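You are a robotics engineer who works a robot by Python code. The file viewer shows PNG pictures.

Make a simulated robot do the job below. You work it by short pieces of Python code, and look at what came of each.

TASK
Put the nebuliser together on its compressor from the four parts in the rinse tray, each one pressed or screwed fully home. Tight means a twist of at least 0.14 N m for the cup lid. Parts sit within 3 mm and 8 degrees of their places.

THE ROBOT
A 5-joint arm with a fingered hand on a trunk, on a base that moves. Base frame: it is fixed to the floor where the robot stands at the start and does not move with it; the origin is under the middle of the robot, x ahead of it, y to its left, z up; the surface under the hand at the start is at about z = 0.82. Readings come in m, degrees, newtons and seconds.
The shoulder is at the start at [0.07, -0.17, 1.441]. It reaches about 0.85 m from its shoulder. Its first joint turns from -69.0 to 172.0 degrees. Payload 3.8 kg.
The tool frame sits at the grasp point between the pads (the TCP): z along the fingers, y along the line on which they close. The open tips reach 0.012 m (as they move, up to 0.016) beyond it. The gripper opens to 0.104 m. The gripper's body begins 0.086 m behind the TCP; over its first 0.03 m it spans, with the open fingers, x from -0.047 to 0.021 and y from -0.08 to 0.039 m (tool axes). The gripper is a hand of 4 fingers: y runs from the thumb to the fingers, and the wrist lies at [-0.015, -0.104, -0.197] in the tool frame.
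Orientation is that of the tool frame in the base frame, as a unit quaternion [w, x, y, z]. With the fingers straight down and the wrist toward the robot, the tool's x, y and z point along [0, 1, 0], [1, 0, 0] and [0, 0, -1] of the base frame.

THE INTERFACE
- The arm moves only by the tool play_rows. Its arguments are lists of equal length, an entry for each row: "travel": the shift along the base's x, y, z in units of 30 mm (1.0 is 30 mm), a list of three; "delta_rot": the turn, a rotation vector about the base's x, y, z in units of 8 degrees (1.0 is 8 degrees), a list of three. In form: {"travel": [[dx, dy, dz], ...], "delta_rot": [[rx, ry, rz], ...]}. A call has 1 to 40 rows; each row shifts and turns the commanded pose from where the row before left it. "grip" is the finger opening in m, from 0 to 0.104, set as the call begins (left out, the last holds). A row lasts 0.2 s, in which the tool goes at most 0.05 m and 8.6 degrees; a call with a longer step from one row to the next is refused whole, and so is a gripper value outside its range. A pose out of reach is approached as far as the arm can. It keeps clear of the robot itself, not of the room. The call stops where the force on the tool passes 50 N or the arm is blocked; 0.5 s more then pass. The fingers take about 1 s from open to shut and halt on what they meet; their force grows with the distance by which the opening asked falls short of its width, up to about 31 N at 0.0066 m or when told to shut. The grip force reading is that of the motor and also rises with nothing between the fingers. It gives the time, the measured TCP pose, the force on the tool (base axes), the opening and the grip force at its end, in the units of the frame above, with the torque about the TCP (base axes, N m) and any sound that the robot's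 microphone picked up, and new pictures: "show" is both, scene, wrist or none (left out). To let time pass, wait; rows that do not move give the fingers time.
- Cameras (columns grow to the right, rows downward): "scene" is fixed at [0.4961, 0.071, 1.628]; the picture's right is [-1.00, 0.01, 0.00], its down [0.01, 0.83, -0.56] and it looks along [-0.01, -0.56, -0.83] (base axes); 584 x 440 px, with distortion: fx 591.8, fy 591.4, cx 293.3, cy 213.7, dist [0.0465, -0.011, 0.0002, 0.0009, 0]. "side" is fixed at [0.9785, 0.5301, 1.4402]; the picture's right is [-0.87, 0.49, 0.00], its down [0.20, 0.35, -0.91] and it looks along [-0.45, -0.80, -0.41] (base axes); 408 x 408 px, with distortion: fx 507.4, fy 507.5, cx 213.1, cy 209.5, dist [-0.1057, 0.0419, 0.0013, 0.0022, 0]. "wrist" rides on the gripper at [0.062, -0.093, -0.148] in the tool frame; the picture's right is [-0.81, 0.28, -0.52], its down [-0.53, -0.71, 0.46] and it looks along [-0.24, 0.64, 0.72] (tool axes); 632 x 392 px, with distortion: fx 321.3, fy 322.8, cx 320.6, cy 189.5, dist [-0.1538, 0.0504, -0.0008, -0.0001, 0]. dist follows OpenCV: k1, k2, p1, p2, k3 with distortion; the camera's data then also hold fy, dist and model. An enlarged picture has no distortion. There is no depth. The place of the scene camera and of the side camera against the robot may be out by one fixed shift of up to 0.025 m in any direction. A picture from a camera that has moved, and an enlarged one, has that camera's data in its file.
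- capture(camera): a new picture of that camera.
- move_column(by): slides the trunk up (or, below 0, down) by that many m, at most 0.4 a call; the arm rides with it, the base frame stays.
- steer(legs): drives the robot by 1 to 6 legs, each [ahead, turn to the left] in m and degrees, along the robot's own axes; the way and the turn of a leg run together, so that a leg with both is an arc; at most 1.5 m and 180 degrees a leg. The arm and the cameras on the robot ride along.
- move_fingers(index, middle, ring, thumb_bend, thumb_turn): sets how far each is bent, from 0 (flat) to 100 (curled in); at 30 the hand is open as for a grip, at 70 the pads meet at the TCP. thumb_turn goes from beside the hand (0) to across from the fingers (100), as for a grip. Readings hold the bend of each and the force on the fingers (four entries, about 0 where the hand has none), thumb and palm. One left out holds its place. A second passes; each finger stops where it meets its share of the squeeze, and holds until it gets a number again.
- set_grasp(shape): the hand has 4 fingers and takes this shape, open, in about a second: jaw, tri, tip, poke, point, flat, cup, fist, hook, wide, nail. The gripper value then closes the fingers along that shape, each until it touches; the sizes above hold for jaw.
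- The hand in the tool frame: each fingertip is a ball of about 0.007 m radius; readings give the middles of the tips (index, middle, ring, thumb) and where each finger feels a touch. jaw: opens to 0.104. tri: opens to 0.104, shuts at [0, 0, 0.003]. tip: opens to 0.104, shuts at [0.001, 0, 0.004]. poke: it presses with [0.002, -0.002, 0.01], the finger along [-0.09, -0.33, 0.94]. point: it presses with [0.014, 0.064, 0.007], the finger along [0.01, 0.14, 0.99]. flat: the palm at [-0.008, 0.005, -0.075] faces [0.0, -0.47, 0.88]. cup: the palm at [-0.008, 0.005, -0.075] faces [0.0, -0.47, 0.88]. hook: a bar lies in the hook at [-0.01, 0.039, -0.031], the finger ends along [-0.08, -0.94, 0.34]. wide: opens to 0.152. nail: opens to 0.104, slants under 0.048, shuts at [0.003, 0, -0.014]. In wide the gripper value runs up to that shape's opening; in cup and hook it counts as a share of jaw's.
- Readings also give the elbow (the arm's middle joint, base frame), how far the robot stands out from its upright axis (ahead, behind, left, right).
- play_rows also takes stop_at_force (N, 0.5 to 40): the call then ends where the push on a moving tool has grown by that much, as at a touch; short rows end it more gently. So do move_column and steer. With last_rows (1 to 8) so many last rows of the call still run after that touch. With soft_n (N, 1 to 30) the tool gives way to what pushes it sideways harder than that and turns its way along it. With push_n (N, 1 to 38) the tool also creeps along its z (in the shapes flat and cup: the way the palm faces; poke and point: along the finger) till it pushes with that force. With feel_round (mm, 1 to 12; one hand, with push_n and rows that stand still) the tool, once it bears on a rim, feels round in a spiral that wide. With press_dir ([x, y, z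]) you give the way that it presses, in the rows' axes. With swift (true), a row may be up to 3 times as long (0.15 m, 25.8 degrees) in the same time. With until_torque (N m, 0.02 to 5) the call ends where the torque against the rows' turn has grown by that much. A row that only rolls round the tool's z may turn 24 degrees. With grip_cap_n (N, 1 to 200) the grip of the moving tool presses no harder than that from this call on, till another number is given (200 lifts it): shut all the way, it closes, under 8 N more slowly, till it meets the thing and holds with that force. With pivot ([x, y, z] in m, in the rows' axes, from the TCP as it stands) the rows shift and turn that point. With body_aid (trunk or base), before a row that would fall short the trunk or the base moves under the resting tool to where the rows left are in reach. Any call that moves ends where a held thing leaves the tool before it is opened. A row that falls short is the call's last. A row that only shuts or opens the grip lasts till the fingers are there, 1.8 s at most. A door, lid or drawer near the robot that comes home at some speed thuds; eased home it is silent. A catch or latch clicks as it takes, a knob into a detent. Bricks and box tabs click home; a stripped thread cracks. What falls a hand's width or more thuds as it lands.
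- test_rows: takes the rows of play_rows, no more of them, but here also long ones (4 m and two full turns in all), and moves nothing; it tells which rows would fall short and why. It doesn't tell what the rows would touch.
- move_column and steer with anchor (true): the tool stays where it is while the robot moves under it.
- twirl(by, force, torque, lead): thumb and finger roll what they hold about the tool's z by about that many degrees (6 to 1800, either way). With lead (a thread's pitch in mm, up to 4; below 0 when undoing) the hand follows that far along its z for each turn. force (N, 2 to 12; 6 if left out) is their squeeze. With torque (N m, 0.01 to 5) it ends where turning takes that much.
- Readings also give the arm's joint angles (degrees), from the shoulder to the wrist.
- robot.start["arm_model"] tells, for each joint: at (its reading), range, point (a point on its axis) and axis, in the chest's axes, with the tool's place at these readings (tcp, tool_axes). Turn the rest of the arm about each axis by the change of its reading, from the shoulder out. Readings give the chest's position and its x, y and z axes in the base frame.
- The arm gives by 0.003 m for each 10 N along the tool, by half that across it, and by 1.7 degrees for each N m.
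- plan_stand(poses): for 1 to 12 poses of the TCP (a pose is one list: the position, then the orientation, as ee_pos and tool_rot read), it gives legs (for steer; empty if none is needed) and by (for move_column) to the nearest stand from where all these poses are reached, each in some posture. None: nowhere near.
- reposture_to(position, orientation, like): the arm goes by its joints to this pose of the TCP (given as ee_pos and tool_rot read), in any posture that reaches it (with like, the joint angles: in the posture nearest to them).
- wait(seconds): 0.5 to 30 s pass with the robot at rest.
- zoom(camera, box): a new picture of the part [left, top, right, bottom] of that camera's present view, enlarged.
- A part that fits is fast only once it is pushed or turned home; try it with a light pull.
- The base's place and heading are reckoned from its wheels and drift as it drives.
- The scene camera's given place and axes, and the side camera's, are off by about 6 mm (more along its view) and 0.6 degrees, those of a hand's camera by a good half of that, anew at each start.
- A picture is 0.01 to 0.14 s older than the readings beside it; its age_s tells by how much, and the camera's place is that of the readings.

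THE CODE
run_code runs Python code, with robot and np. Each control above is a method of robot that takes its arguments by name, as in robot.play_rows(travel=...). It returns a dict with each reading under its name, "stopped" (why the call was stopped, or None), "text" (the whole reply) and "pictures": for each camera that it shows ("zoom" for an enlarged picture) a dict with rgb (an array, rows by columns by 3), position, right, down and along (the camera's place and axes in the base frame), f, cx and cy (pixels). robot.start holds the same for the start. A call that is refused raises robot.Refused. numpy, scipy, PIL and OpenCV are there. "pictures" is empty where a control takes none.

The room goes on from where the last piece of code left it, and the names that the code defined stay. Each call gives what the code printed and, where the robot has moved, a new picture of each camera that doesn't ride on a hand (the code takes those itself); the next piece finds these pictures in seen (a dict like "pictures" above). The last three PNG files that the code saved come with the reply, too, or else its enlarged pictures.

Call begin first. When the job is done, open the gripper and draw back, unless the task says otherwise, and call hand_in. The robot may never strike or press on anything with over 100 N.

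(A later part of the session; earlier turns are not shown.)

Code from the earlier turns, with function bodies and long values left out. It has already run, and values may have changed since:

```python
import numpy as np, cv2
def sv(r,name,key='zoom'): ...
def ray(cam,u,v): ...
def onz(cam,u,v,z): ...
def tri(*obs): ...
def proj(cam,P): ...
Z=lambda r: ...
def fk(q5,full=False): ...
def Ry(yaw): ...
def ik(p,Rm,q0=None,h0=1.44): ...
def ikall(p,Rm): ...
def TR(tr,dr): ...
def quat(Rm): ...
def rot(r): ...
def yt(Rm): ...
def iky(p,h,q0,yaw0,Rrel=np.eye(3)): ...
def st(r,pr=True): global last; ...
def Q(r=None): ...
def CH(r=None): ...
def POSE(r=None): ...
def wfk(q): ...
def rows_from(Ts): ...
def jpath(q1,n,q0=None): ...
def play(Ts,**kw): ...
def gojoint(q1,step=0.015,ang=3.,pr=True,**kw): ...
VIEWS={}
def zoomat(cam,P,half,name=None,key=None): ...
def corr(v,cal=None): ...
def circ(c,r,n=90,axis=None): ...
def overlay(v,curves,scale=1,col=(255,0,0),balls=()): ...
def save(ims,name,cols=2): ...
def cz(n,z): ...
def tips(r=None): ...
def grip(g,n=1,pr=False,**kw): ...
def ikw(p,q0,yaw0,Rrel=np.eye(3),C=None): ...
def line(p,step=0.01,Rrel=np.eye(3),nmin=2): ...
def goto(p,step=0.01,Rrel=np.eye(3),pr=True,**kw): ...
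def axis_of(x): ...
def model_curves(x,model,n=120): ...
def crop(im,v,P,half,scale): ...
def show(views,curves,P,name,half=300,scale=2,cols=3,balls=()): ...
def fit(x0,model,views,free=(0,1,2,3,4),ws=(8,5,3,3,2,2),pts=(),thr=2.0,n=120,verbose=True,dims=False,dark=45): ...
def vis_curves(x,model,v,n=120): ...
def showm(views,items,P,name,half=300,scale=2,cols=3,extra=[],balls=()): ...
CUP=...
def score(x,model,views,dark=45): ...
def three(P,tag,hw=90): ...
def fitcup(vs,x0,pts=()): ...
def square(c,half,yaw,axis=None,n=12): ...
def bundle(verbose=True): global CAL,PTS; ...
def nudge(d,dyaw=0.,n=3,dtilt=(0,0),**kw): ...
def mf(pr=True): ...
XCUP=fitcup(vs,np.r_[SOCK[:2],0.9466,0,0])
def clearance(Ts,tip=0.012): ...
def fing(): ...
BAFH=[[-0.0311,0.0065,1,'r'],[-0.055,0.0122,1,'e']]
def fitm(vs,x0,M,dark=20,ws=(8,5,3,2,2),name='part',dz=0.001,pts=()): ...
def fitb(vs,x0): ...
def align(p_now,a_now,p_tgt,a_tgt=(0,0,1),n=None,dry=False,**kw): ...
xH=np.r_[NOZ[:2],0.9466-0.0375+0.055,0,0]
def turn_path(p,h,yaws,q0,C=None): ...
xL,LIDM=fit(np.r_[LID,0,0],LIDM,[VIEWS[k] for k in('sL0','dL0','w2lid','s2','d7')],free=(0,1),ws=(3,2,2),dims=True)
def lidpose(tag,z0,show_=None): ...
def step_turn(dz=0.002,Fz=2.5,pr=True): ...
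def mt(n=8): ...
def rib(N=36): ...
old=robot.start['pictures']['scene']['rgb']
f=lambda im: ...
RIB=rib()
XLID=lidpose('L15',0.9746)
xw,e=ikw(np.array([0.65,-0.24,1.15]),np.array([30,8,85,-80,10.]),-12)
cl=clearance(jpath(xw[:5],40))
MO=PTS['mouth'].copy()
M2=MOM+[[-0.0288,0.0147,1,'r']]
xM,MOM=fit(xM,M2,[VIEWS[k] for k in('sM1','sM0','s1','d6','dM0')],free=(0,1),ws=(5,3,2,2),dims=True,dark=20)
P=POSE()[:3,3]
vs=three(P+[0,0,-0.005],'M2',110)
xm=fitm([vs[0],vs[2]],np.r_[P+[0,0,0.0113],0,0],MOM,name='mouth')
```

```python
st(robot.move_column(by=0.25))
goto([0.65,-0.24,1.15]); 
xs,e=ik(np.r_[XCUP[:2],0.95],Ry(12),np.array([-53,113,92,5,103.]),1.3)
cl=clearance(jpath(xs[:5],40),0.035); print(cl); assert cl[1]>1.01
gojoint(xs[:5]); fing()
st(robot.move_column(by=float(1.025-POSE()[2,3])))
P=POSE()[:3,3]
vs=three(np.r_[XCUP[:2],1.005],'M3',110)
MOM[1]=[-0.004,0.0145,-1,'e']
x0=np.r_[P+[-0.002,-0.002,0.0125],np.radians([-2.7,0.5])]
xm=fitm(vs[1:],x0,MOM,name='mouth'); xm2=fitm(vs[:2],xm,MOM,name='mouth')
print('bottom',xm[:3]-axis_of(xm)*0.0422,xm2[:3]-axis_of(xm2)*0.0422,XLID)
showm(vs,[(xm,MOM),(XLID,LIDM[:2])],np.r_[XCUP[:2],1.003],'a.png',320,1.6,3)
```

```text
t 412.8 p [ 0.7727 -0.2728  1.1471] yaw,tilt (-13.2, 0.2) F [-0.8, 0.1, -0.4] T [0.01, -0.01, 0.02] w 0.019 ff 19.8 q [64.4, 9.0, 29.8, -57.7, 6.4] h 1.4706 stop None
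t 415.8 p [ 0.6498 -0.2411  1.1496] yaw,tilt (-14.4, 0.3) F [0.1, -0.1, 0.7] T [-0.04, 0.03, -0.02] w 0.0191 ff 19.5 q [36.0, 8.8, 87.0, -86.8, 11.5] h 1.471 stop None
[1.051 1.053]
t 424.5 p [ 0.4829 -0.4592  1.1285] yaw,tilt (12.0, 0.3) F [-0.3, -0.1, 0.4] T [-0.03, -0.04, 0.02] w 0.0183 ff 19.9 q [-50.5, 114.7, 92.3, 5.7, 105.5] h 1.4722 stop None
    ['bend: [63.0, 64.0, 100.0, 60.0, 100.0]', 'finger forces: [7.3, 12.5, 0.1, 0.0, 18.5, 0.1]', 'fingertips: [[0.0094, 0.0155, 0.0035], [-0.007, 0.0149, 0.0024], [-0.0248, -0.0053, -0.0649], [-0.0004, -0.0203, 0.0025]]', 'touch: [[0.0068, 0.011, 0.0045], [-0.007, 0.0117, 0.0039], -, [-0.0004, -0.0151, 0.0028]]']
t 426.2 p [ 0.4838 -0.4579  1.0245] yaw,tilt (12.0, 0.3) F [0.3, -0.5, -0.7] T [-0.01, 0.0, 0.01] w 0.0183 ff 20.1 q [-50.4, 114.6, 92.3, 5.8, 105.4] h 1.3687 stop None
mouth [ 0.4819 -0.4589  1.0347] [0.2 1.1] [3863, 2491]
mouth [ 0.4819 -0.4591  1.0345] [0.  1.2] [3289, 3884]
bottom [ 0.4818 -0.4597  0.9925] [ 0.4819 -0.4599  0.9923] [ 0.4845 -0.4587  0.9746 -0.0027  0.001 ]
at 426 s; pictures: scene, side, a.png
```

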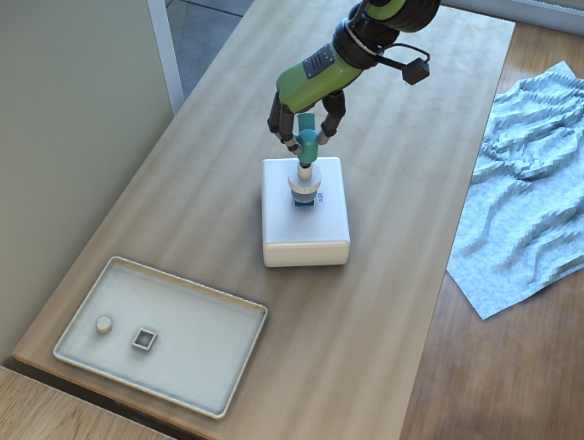

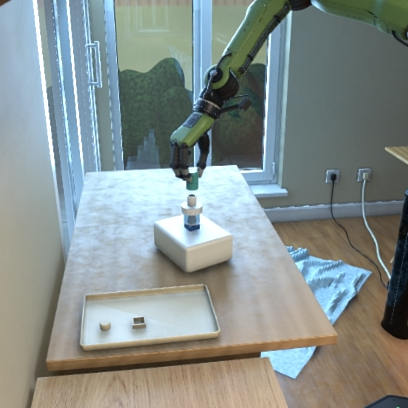

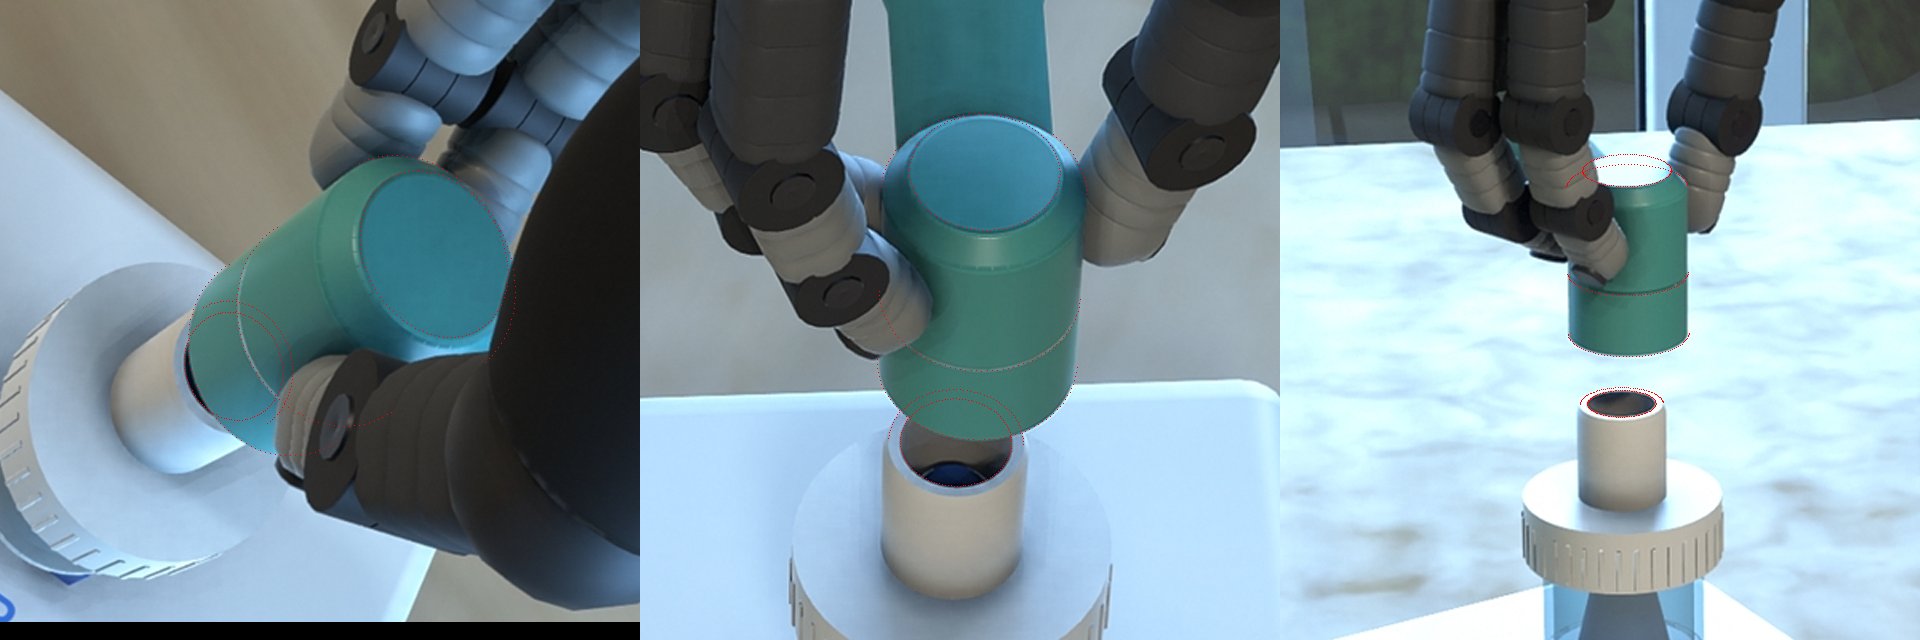

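```python
bot=xm[:3]-axis_of(xm)*0.0422
align(bot,axis_of(xm),np.r_[XLID[:2],bot[2]])
st(robot.move_column(by=-0.013,stop_at_force=3))
P=POSE()[:3,3]
vs=three(np.r_[XCUP[:2],0.995],'M4',110)
xm=fitm(vs[1:],np.r_[XLID[:2],P[2]+0.0102,0,0],MOM,name='mouth')
bot=xm[:3]-axis_of(xm)*0.0422; print('bottom',bot,XLID[:3]-bot)
showm(vs,[(xm,MOM),(XLID,LIDM[:2])],np.r_[XCUP[:2],0.99],'a.png',320,1.6,3)
```

```text
align dq [-0.1  0.1  0.8 -2.5  4.1] dTCP [0.0027 0.0002 0.    ] yt (7.7, 1.4) res 0.0
t 427.1 p [ 0.4867 -0.4594  1.0237] yaw,tilt (7.7, 1.5) F [-0.3, 0.4, -0.6] T [-0.03, 0.01, 0.02] w 0.0183 ff 19.6 q [-50.2, 114.3, 93.1, 3.2, 109.1] h 1.3679 stop None
t 428.4 p [ 0.4862 -0.4568  1.0116] yaw,tilt (7.7, 1.4) F [-0.1, -0.3, 0.5] T [-0.01, 0.01, 0.01] w 0.0183 ff 19.8 q [-50.2, 114.4, 93.2, 3.1, 109.2] h 1.356 stop None
mouth [ 0.4845 -0.459   1.0219] [-0.3  0.1] [3869, 2687]
bottom [ 0.4847 -0.4591  0.9797] [-0.0002  0.0004 -0.0051]
at 428 s; pictures: scene, side, a.png
```

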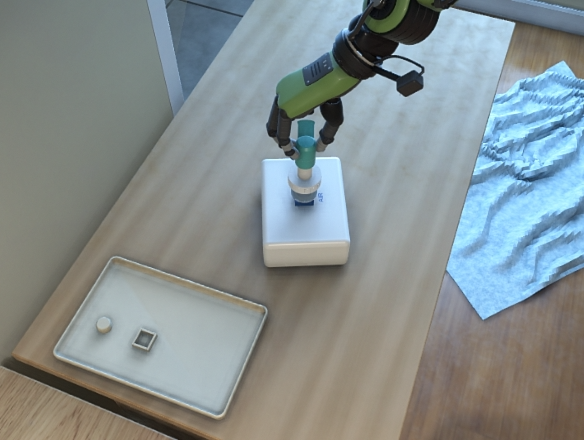

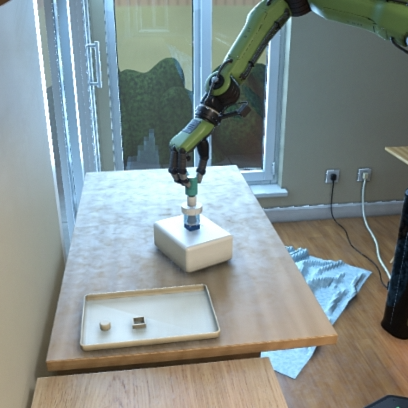

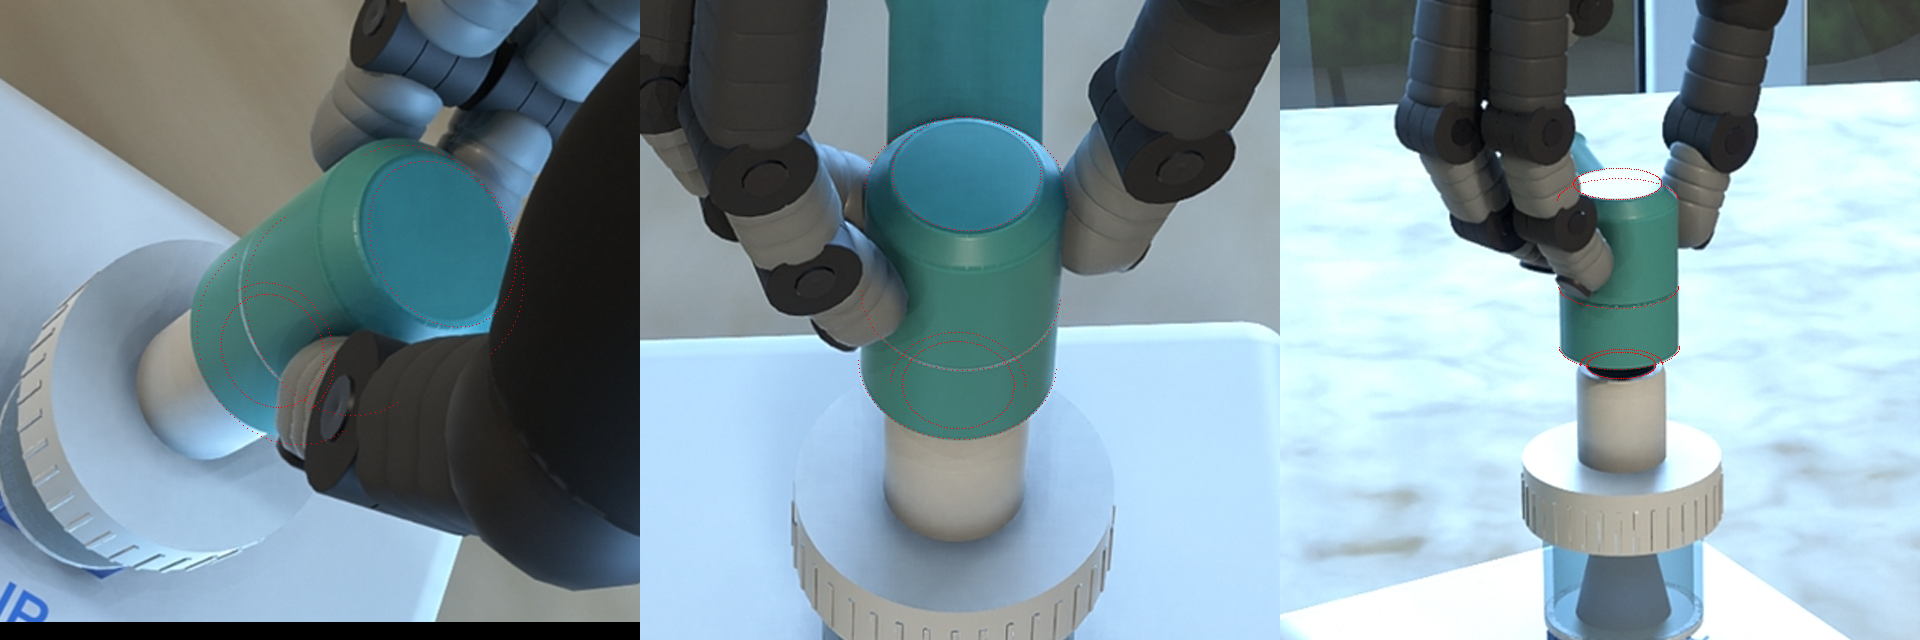

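```python
st(robot.move_column(by=-0.03,stop_at_force=5)); mf(); fing()
def mpose(tag,name='a.png',z=None):
    P=POSE()[:3,3]
    vs=three(np.r_[XCUP[:2],0.975],tag,110)
    xm=fitm(vs[1:],np.r_[XLID[:2],z or P[2]+0.0102,0,0],MOM,name='mouth')
    bot=xm[:3]-axis_of(xm)*0.0422; print('bottom',bot,'depth',XLID[2]-bot[2])
    showm(vs,[(xm,MOM)],np.r_[XCUP[:2],0.975],name,320,1.6,3); return xm
xm=mpose('M5')
```

```text
t 430.3 p [ 0.4866 -0.4568  0.9964] yaw,tilt (7.7, 1.5) F [-0.3, -0.2, -0.9] T [0.02, 0.03, 0.01] w 0.0184 ff 19.9 q [-50.2, 114.5, 93.1, 3.2, 109.3] h 1.3389 stop the force on the tool changed by as much as was asked; the commanded pose is now the measured one
   meanF [-0.19, 0.17, -0.17] T [-0.02, 0.02, 0.0] p [ 0.4867 -0.4568  0.9964] yt (7.7, 1.4) h 1.3389 w 0.0184
    ['bend: [63.0, 64.0, 100.0, 59.0, 100.0]', 'finger forces: [7.5, 12.4, 0.0, 0.0, 19.2, 0.0]', 'fingertips: [[0.0094, 0.0155, 0.0035], [-0.007, 0.0149, 0.0024], [-0.0248, -0.0053, -0.0649], [-0.0004, -0.0203, 0.0025]]', 'touch: [[0.0062, 0.0112, 0.0037], [-0.0064, 0.0114, 0.0037], -, [0.0008, -0.0149, 0.0033]]']
mouth [ 0.4846 -0.459   1.0064] [ 0.2 -0. ] [3947, 2856]
bottom [ 0.4845 -0.459   0.9642] depth 0.01037301425344872
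at 431 s; pictures: scene, side, a.png
```

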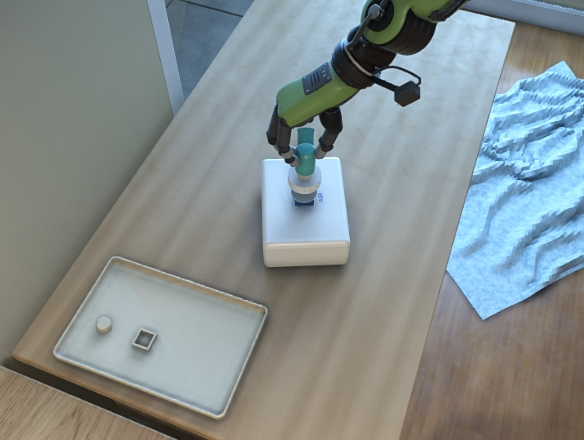

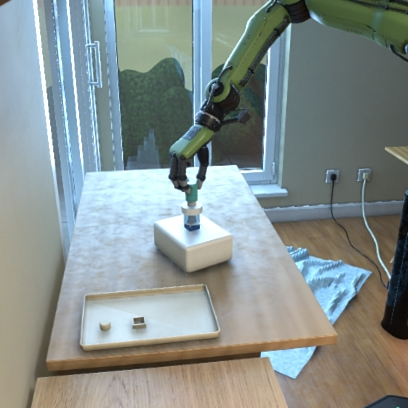

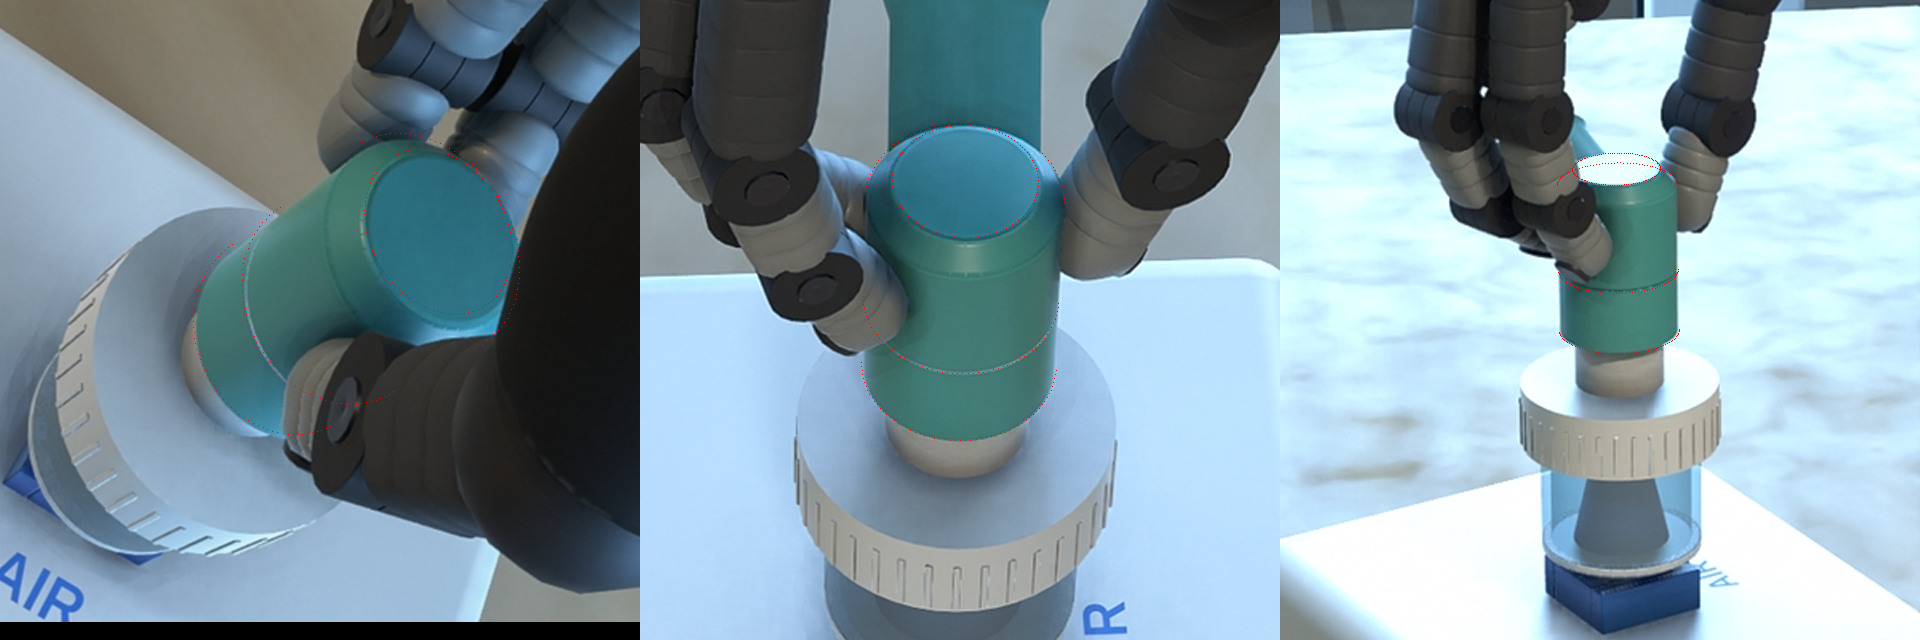

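```python
r=st(robot.move_column(by=-0.016,stop_at_force=20)); mf(); fing()
xm=mpose('M6')
```

```text
t 432.4 p [ 0.4895 -0.4573  0.9903] yaw,tilt (8.0, 1.4) F [-7.8, 1.4, 9.1] T [-0.05, 0.18, 0.02] w 0.0207 ff 19.8 q [-50.3, 115.6, 92.2, 4.4, 110.3] h 1.327 stop the force on the tool changed by as much as was asked; the commanded pose is now the measured one
   !! heard: snap
   meanF [-7.95, 0.45, 9.18] T [-0.02, 0.2, -0.01] p [ 0.4896 -0.4573  0.9903] yt (7.7, 1.6) h 1.327 w 0.0209
    ['bend: [66.0, 66.0, 100.0, 58.0, 100.0]', 'finger forces: [8.5, 8.7, 0.0, 0.0, 22.9, 0.0]', 'fingertips: [[0.0076, 0.0141, 0.003], [-0.0084, 0.0127, 0.0024], [-0.0248, -0.0053, -0.0649], [0.001, -0.0209, 0.0029]]', 'touch: [[0.0054, 0.01, 0.0036], [-0.0069, 0.0086, 0.0031], -, [0.0006, -0.0169, 0.0031]]']
mouth [ 0.4857 -0.4587  1.0011] [0.7 0.2] [3913, 2814]
bottom [ 0.4851 -0.4589  0.9589] depth 0.0156483513995328
at 433 s; pictures: scene, side, a.png
```

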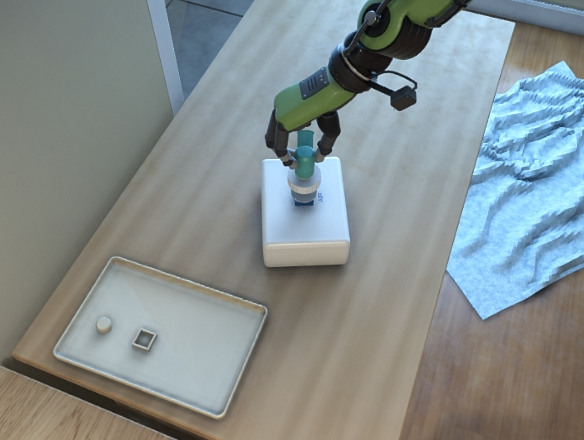

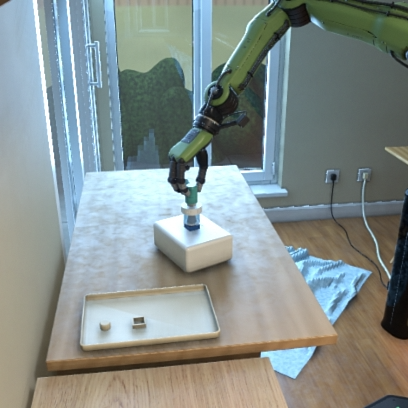

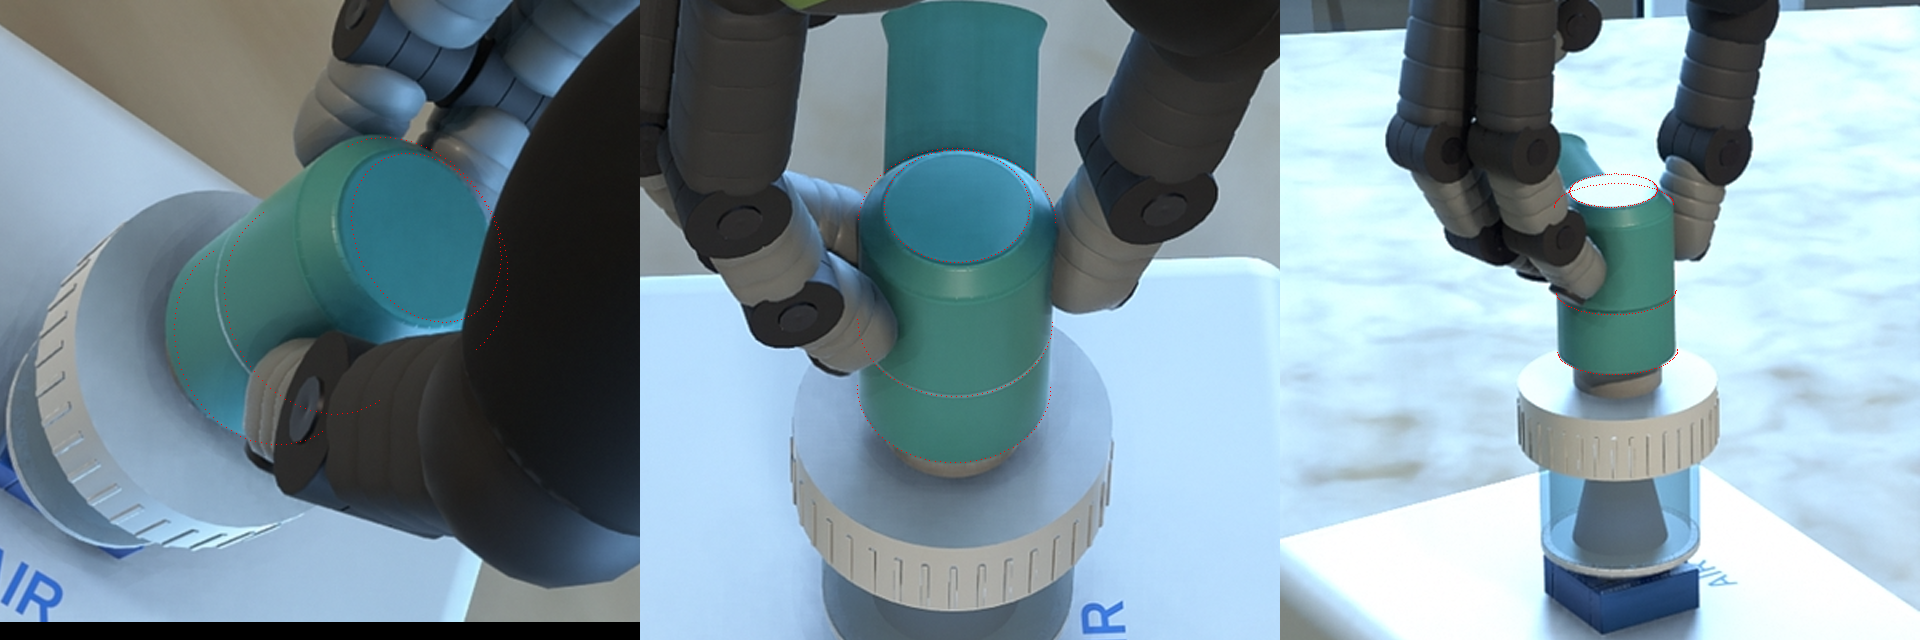

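```python
P=POSE()[:3,3]
st(robot.play_rows(travel=[[-0.001/0.03,0,0.0005/0.03]]*2,delta_rot=[[0,0,0]]*2),False); mf()
for i in range(6):
    st(robot.move_column(by=0.0015),False); F=mf()
    if F[2]<-2.5: break
xm=mpose('M7',z=1.0011)
```

```text
meanF [-8.16, 1.8, 8.62] T [-0.02, 0.17, 0.01] p [ 0.4894 -0.4574  0.9903] yt (7.9, 1.6) h 1.3271 w 0.0209
   meanF [-6.73, 1.14, 6.18] T [-0.03, 0.13, 0.02] p [ 0.4891 -0.4577  0.9906] yt (7.9, 1.6) h 1.3289 w 0.0201
   meanF [-5.49, 1.06, 2.4] T [-0.06, 0.08, -0.01] p [ 0.4887 -0.4573  0.9898] yt (7.9, 1.6) h 1.3294 w 0.02
   meanF [-4.05, 1.69, -1.45] T [0.0, 0.06, -0.02] p [ 0.4883 -0.4575  0.9901] yt (7.9, 1.6) h 1.3314 w 0.0194
   meanF [-2.12, 1.93, -6.1] T [0.0, -0.02, -0.02] p [ 0.4875 -0.4588  0.9913] yt (7.9, 1.5) h 1.3342 w 0.0186
mouth [ 0.4855 -0.4597  1.0013] [ 1.1 -1. ] [3924, 2709]
bottom [ 0.4846 -0.459   0.9592] depth 0.015439466046175965
at 439 s; pictures: scene, side, a.png
```

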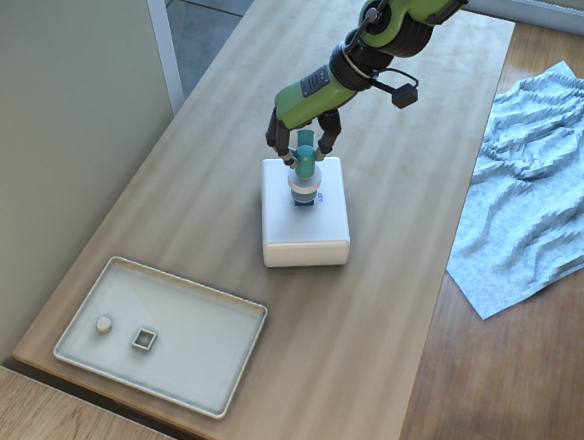

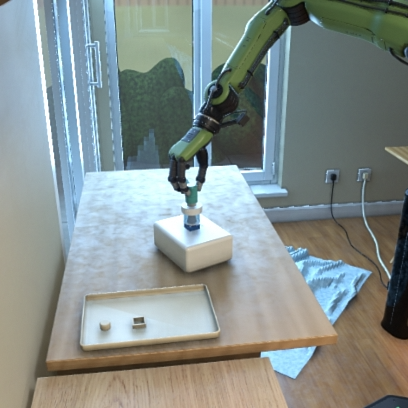

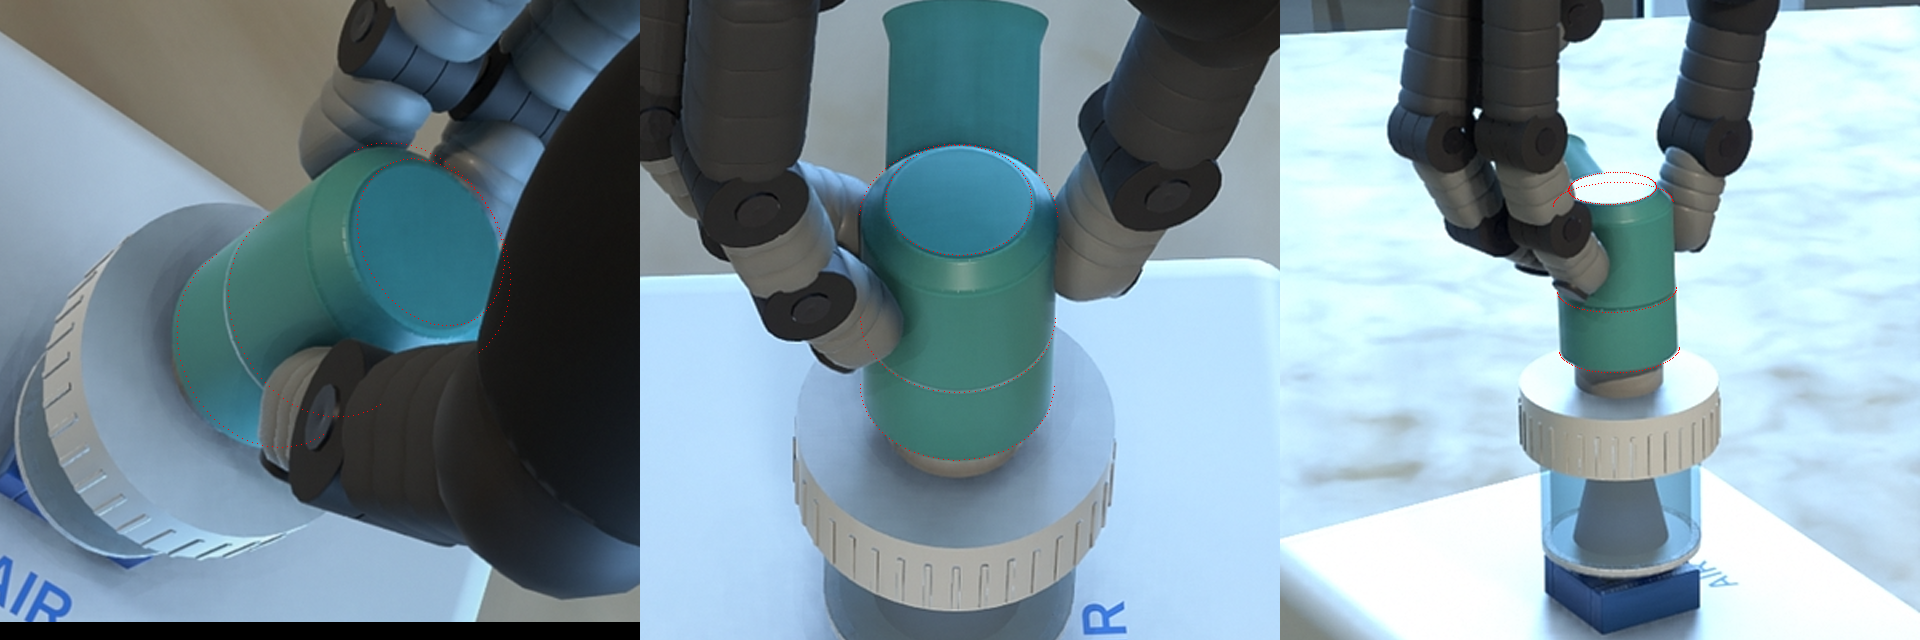

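```python
for i in range(6):
    st(robot.move_column(by=-0.0015),False); F=mf()
    if F[2]>3: break
grip(0.06,pr=True,grip_cap_n=200)
st(robot.move_column(by=0.135))
grip(0.104); robot.wait(seconds=3)
xm=mpose('M8',z=1.0011)
vs=[zoomat('scene',np.r_[XCUP[:2],0.955],60,key='sF'),zoomat('side',np.r_[XCUP[:2],0.955],40,key='dF')]
xl=fit(XLID,LIDM[2:],vs,ws=(4,3,2,2)); print('lid before',XLID[:3],'rib',rib(),RIB)
xc=fit(XCUP,CUP[3:4],vs,free=(0,1,2),ws=(3,2,2)); print('cup before',XCUP[:3])
showm(vs,[(xm,MOM),(xl,LIDM[2:]),(xc,CUP[3:4]),(xH,BAFH[1:])],np.r_[XCUP[:2],0.955],'a.png',400,2,2)
now=robot.capture(camera='scene')['pictures']['scene']['rgb']
save([now,np.clip(np.abs(old.astype(int)-now)*3,0,255).astype(np.uint8)],'b.png',2)
```

```text
meanF [-3.85, 2.38, -2.25] T [0.01, 0.0, 0.02] p [ 0.4879 -0.4589  0.9911] yt (7.9, 1.5) h 1.3315 w 0.0186
   meanF [-5.9, 1.1, 2.64] T [-0.02, 0.12, 0.0] p [ 0.4889 -0.458   0.9902] yt (7.9, 1.5) h 1.3291 w 0.0185
   meanF [-5.12, 1.31, 5.32] T [0.0, 0.1, 0.01] p [ 0.4889 -0.458   0.9899] yt (7.9, 1.4) h 1.3291 w 0.0185
t 443.8 p [ 0.4899 -0.4593  0.9891] yaw,tilt (7.9, 1.4) F [0.0, -0.3, -0.3] T [0.04, 0.0, -0.01] w 0.0588 ff 0.1 q [-50.2, 115.2, 92.4, 4.0, 110.0] h 1.3296 stop None
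t 445.9 p [ 0.4904 -0.4594  1.1243] yaw,tilt (7.7, 1.4) F [-0.1, 0.4, 0.3] T [0.0, 0.01, 0.02] w 0.0589 ff 0.1 q [-50.3, 115.2, 92.5, 3.9, 110.0] h 1.4654 stop None
mouth [ 0.4857 -0.4598  1.001 ] [ 1.5 -1.1] [3983, 3010]
bottom [ 0.4845 -0.4591  0.9588] depth 0.015764842554900738
fit [ 0.4846 -0.4587  0.9746] tilt deg [-0.18  0.08] n 282 med 0.24
lid before [ 0.4845 -0.4587  0.9746] rib 4.27 4.68
fit [ 0.4847 -0.4586  0.9464] tilt deg [-0.02 -0.42] n 87 med 0.21
cup before [ 0.4845 -0.4586  0.9465]
at 454 s; pictures: scene, side, a.png, b.png
```

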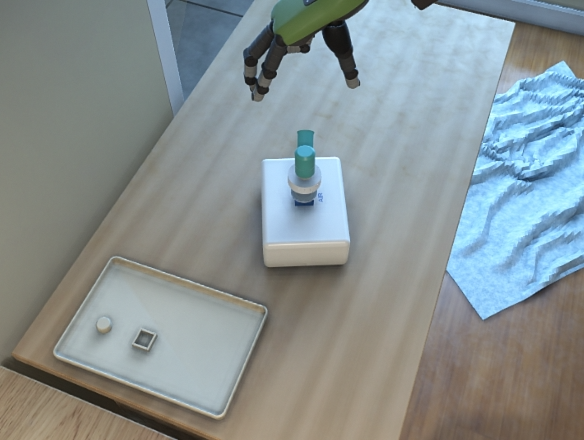

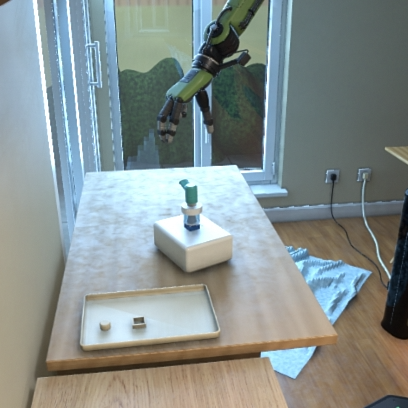

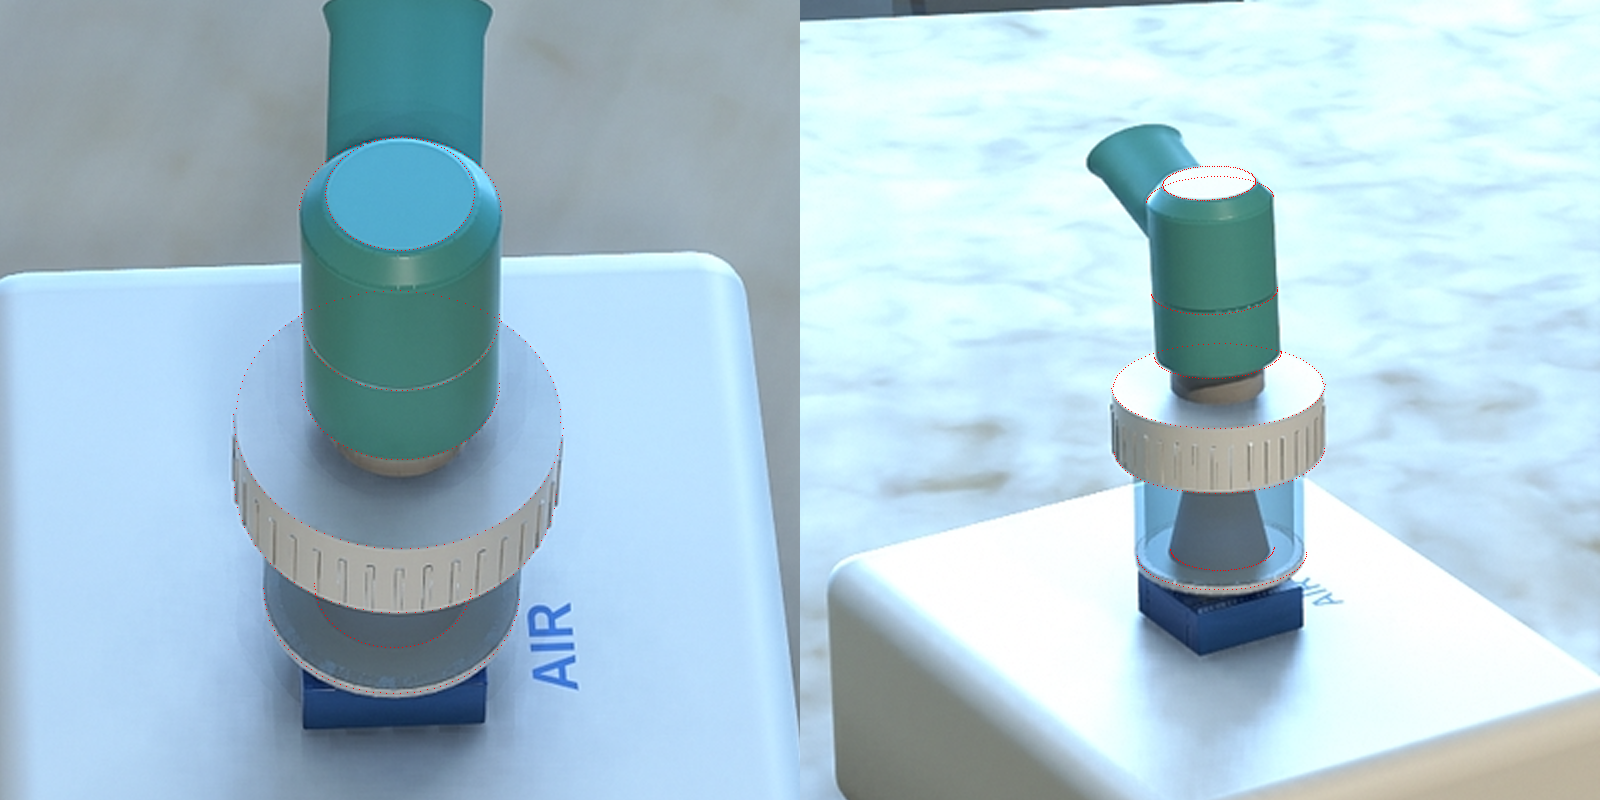

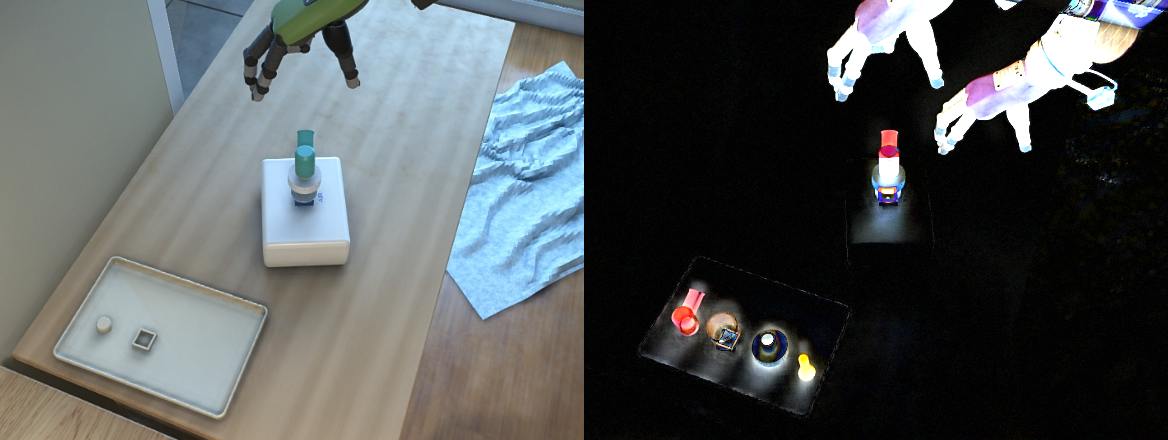

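Request:
hand_in()

```text
Handed in.
```

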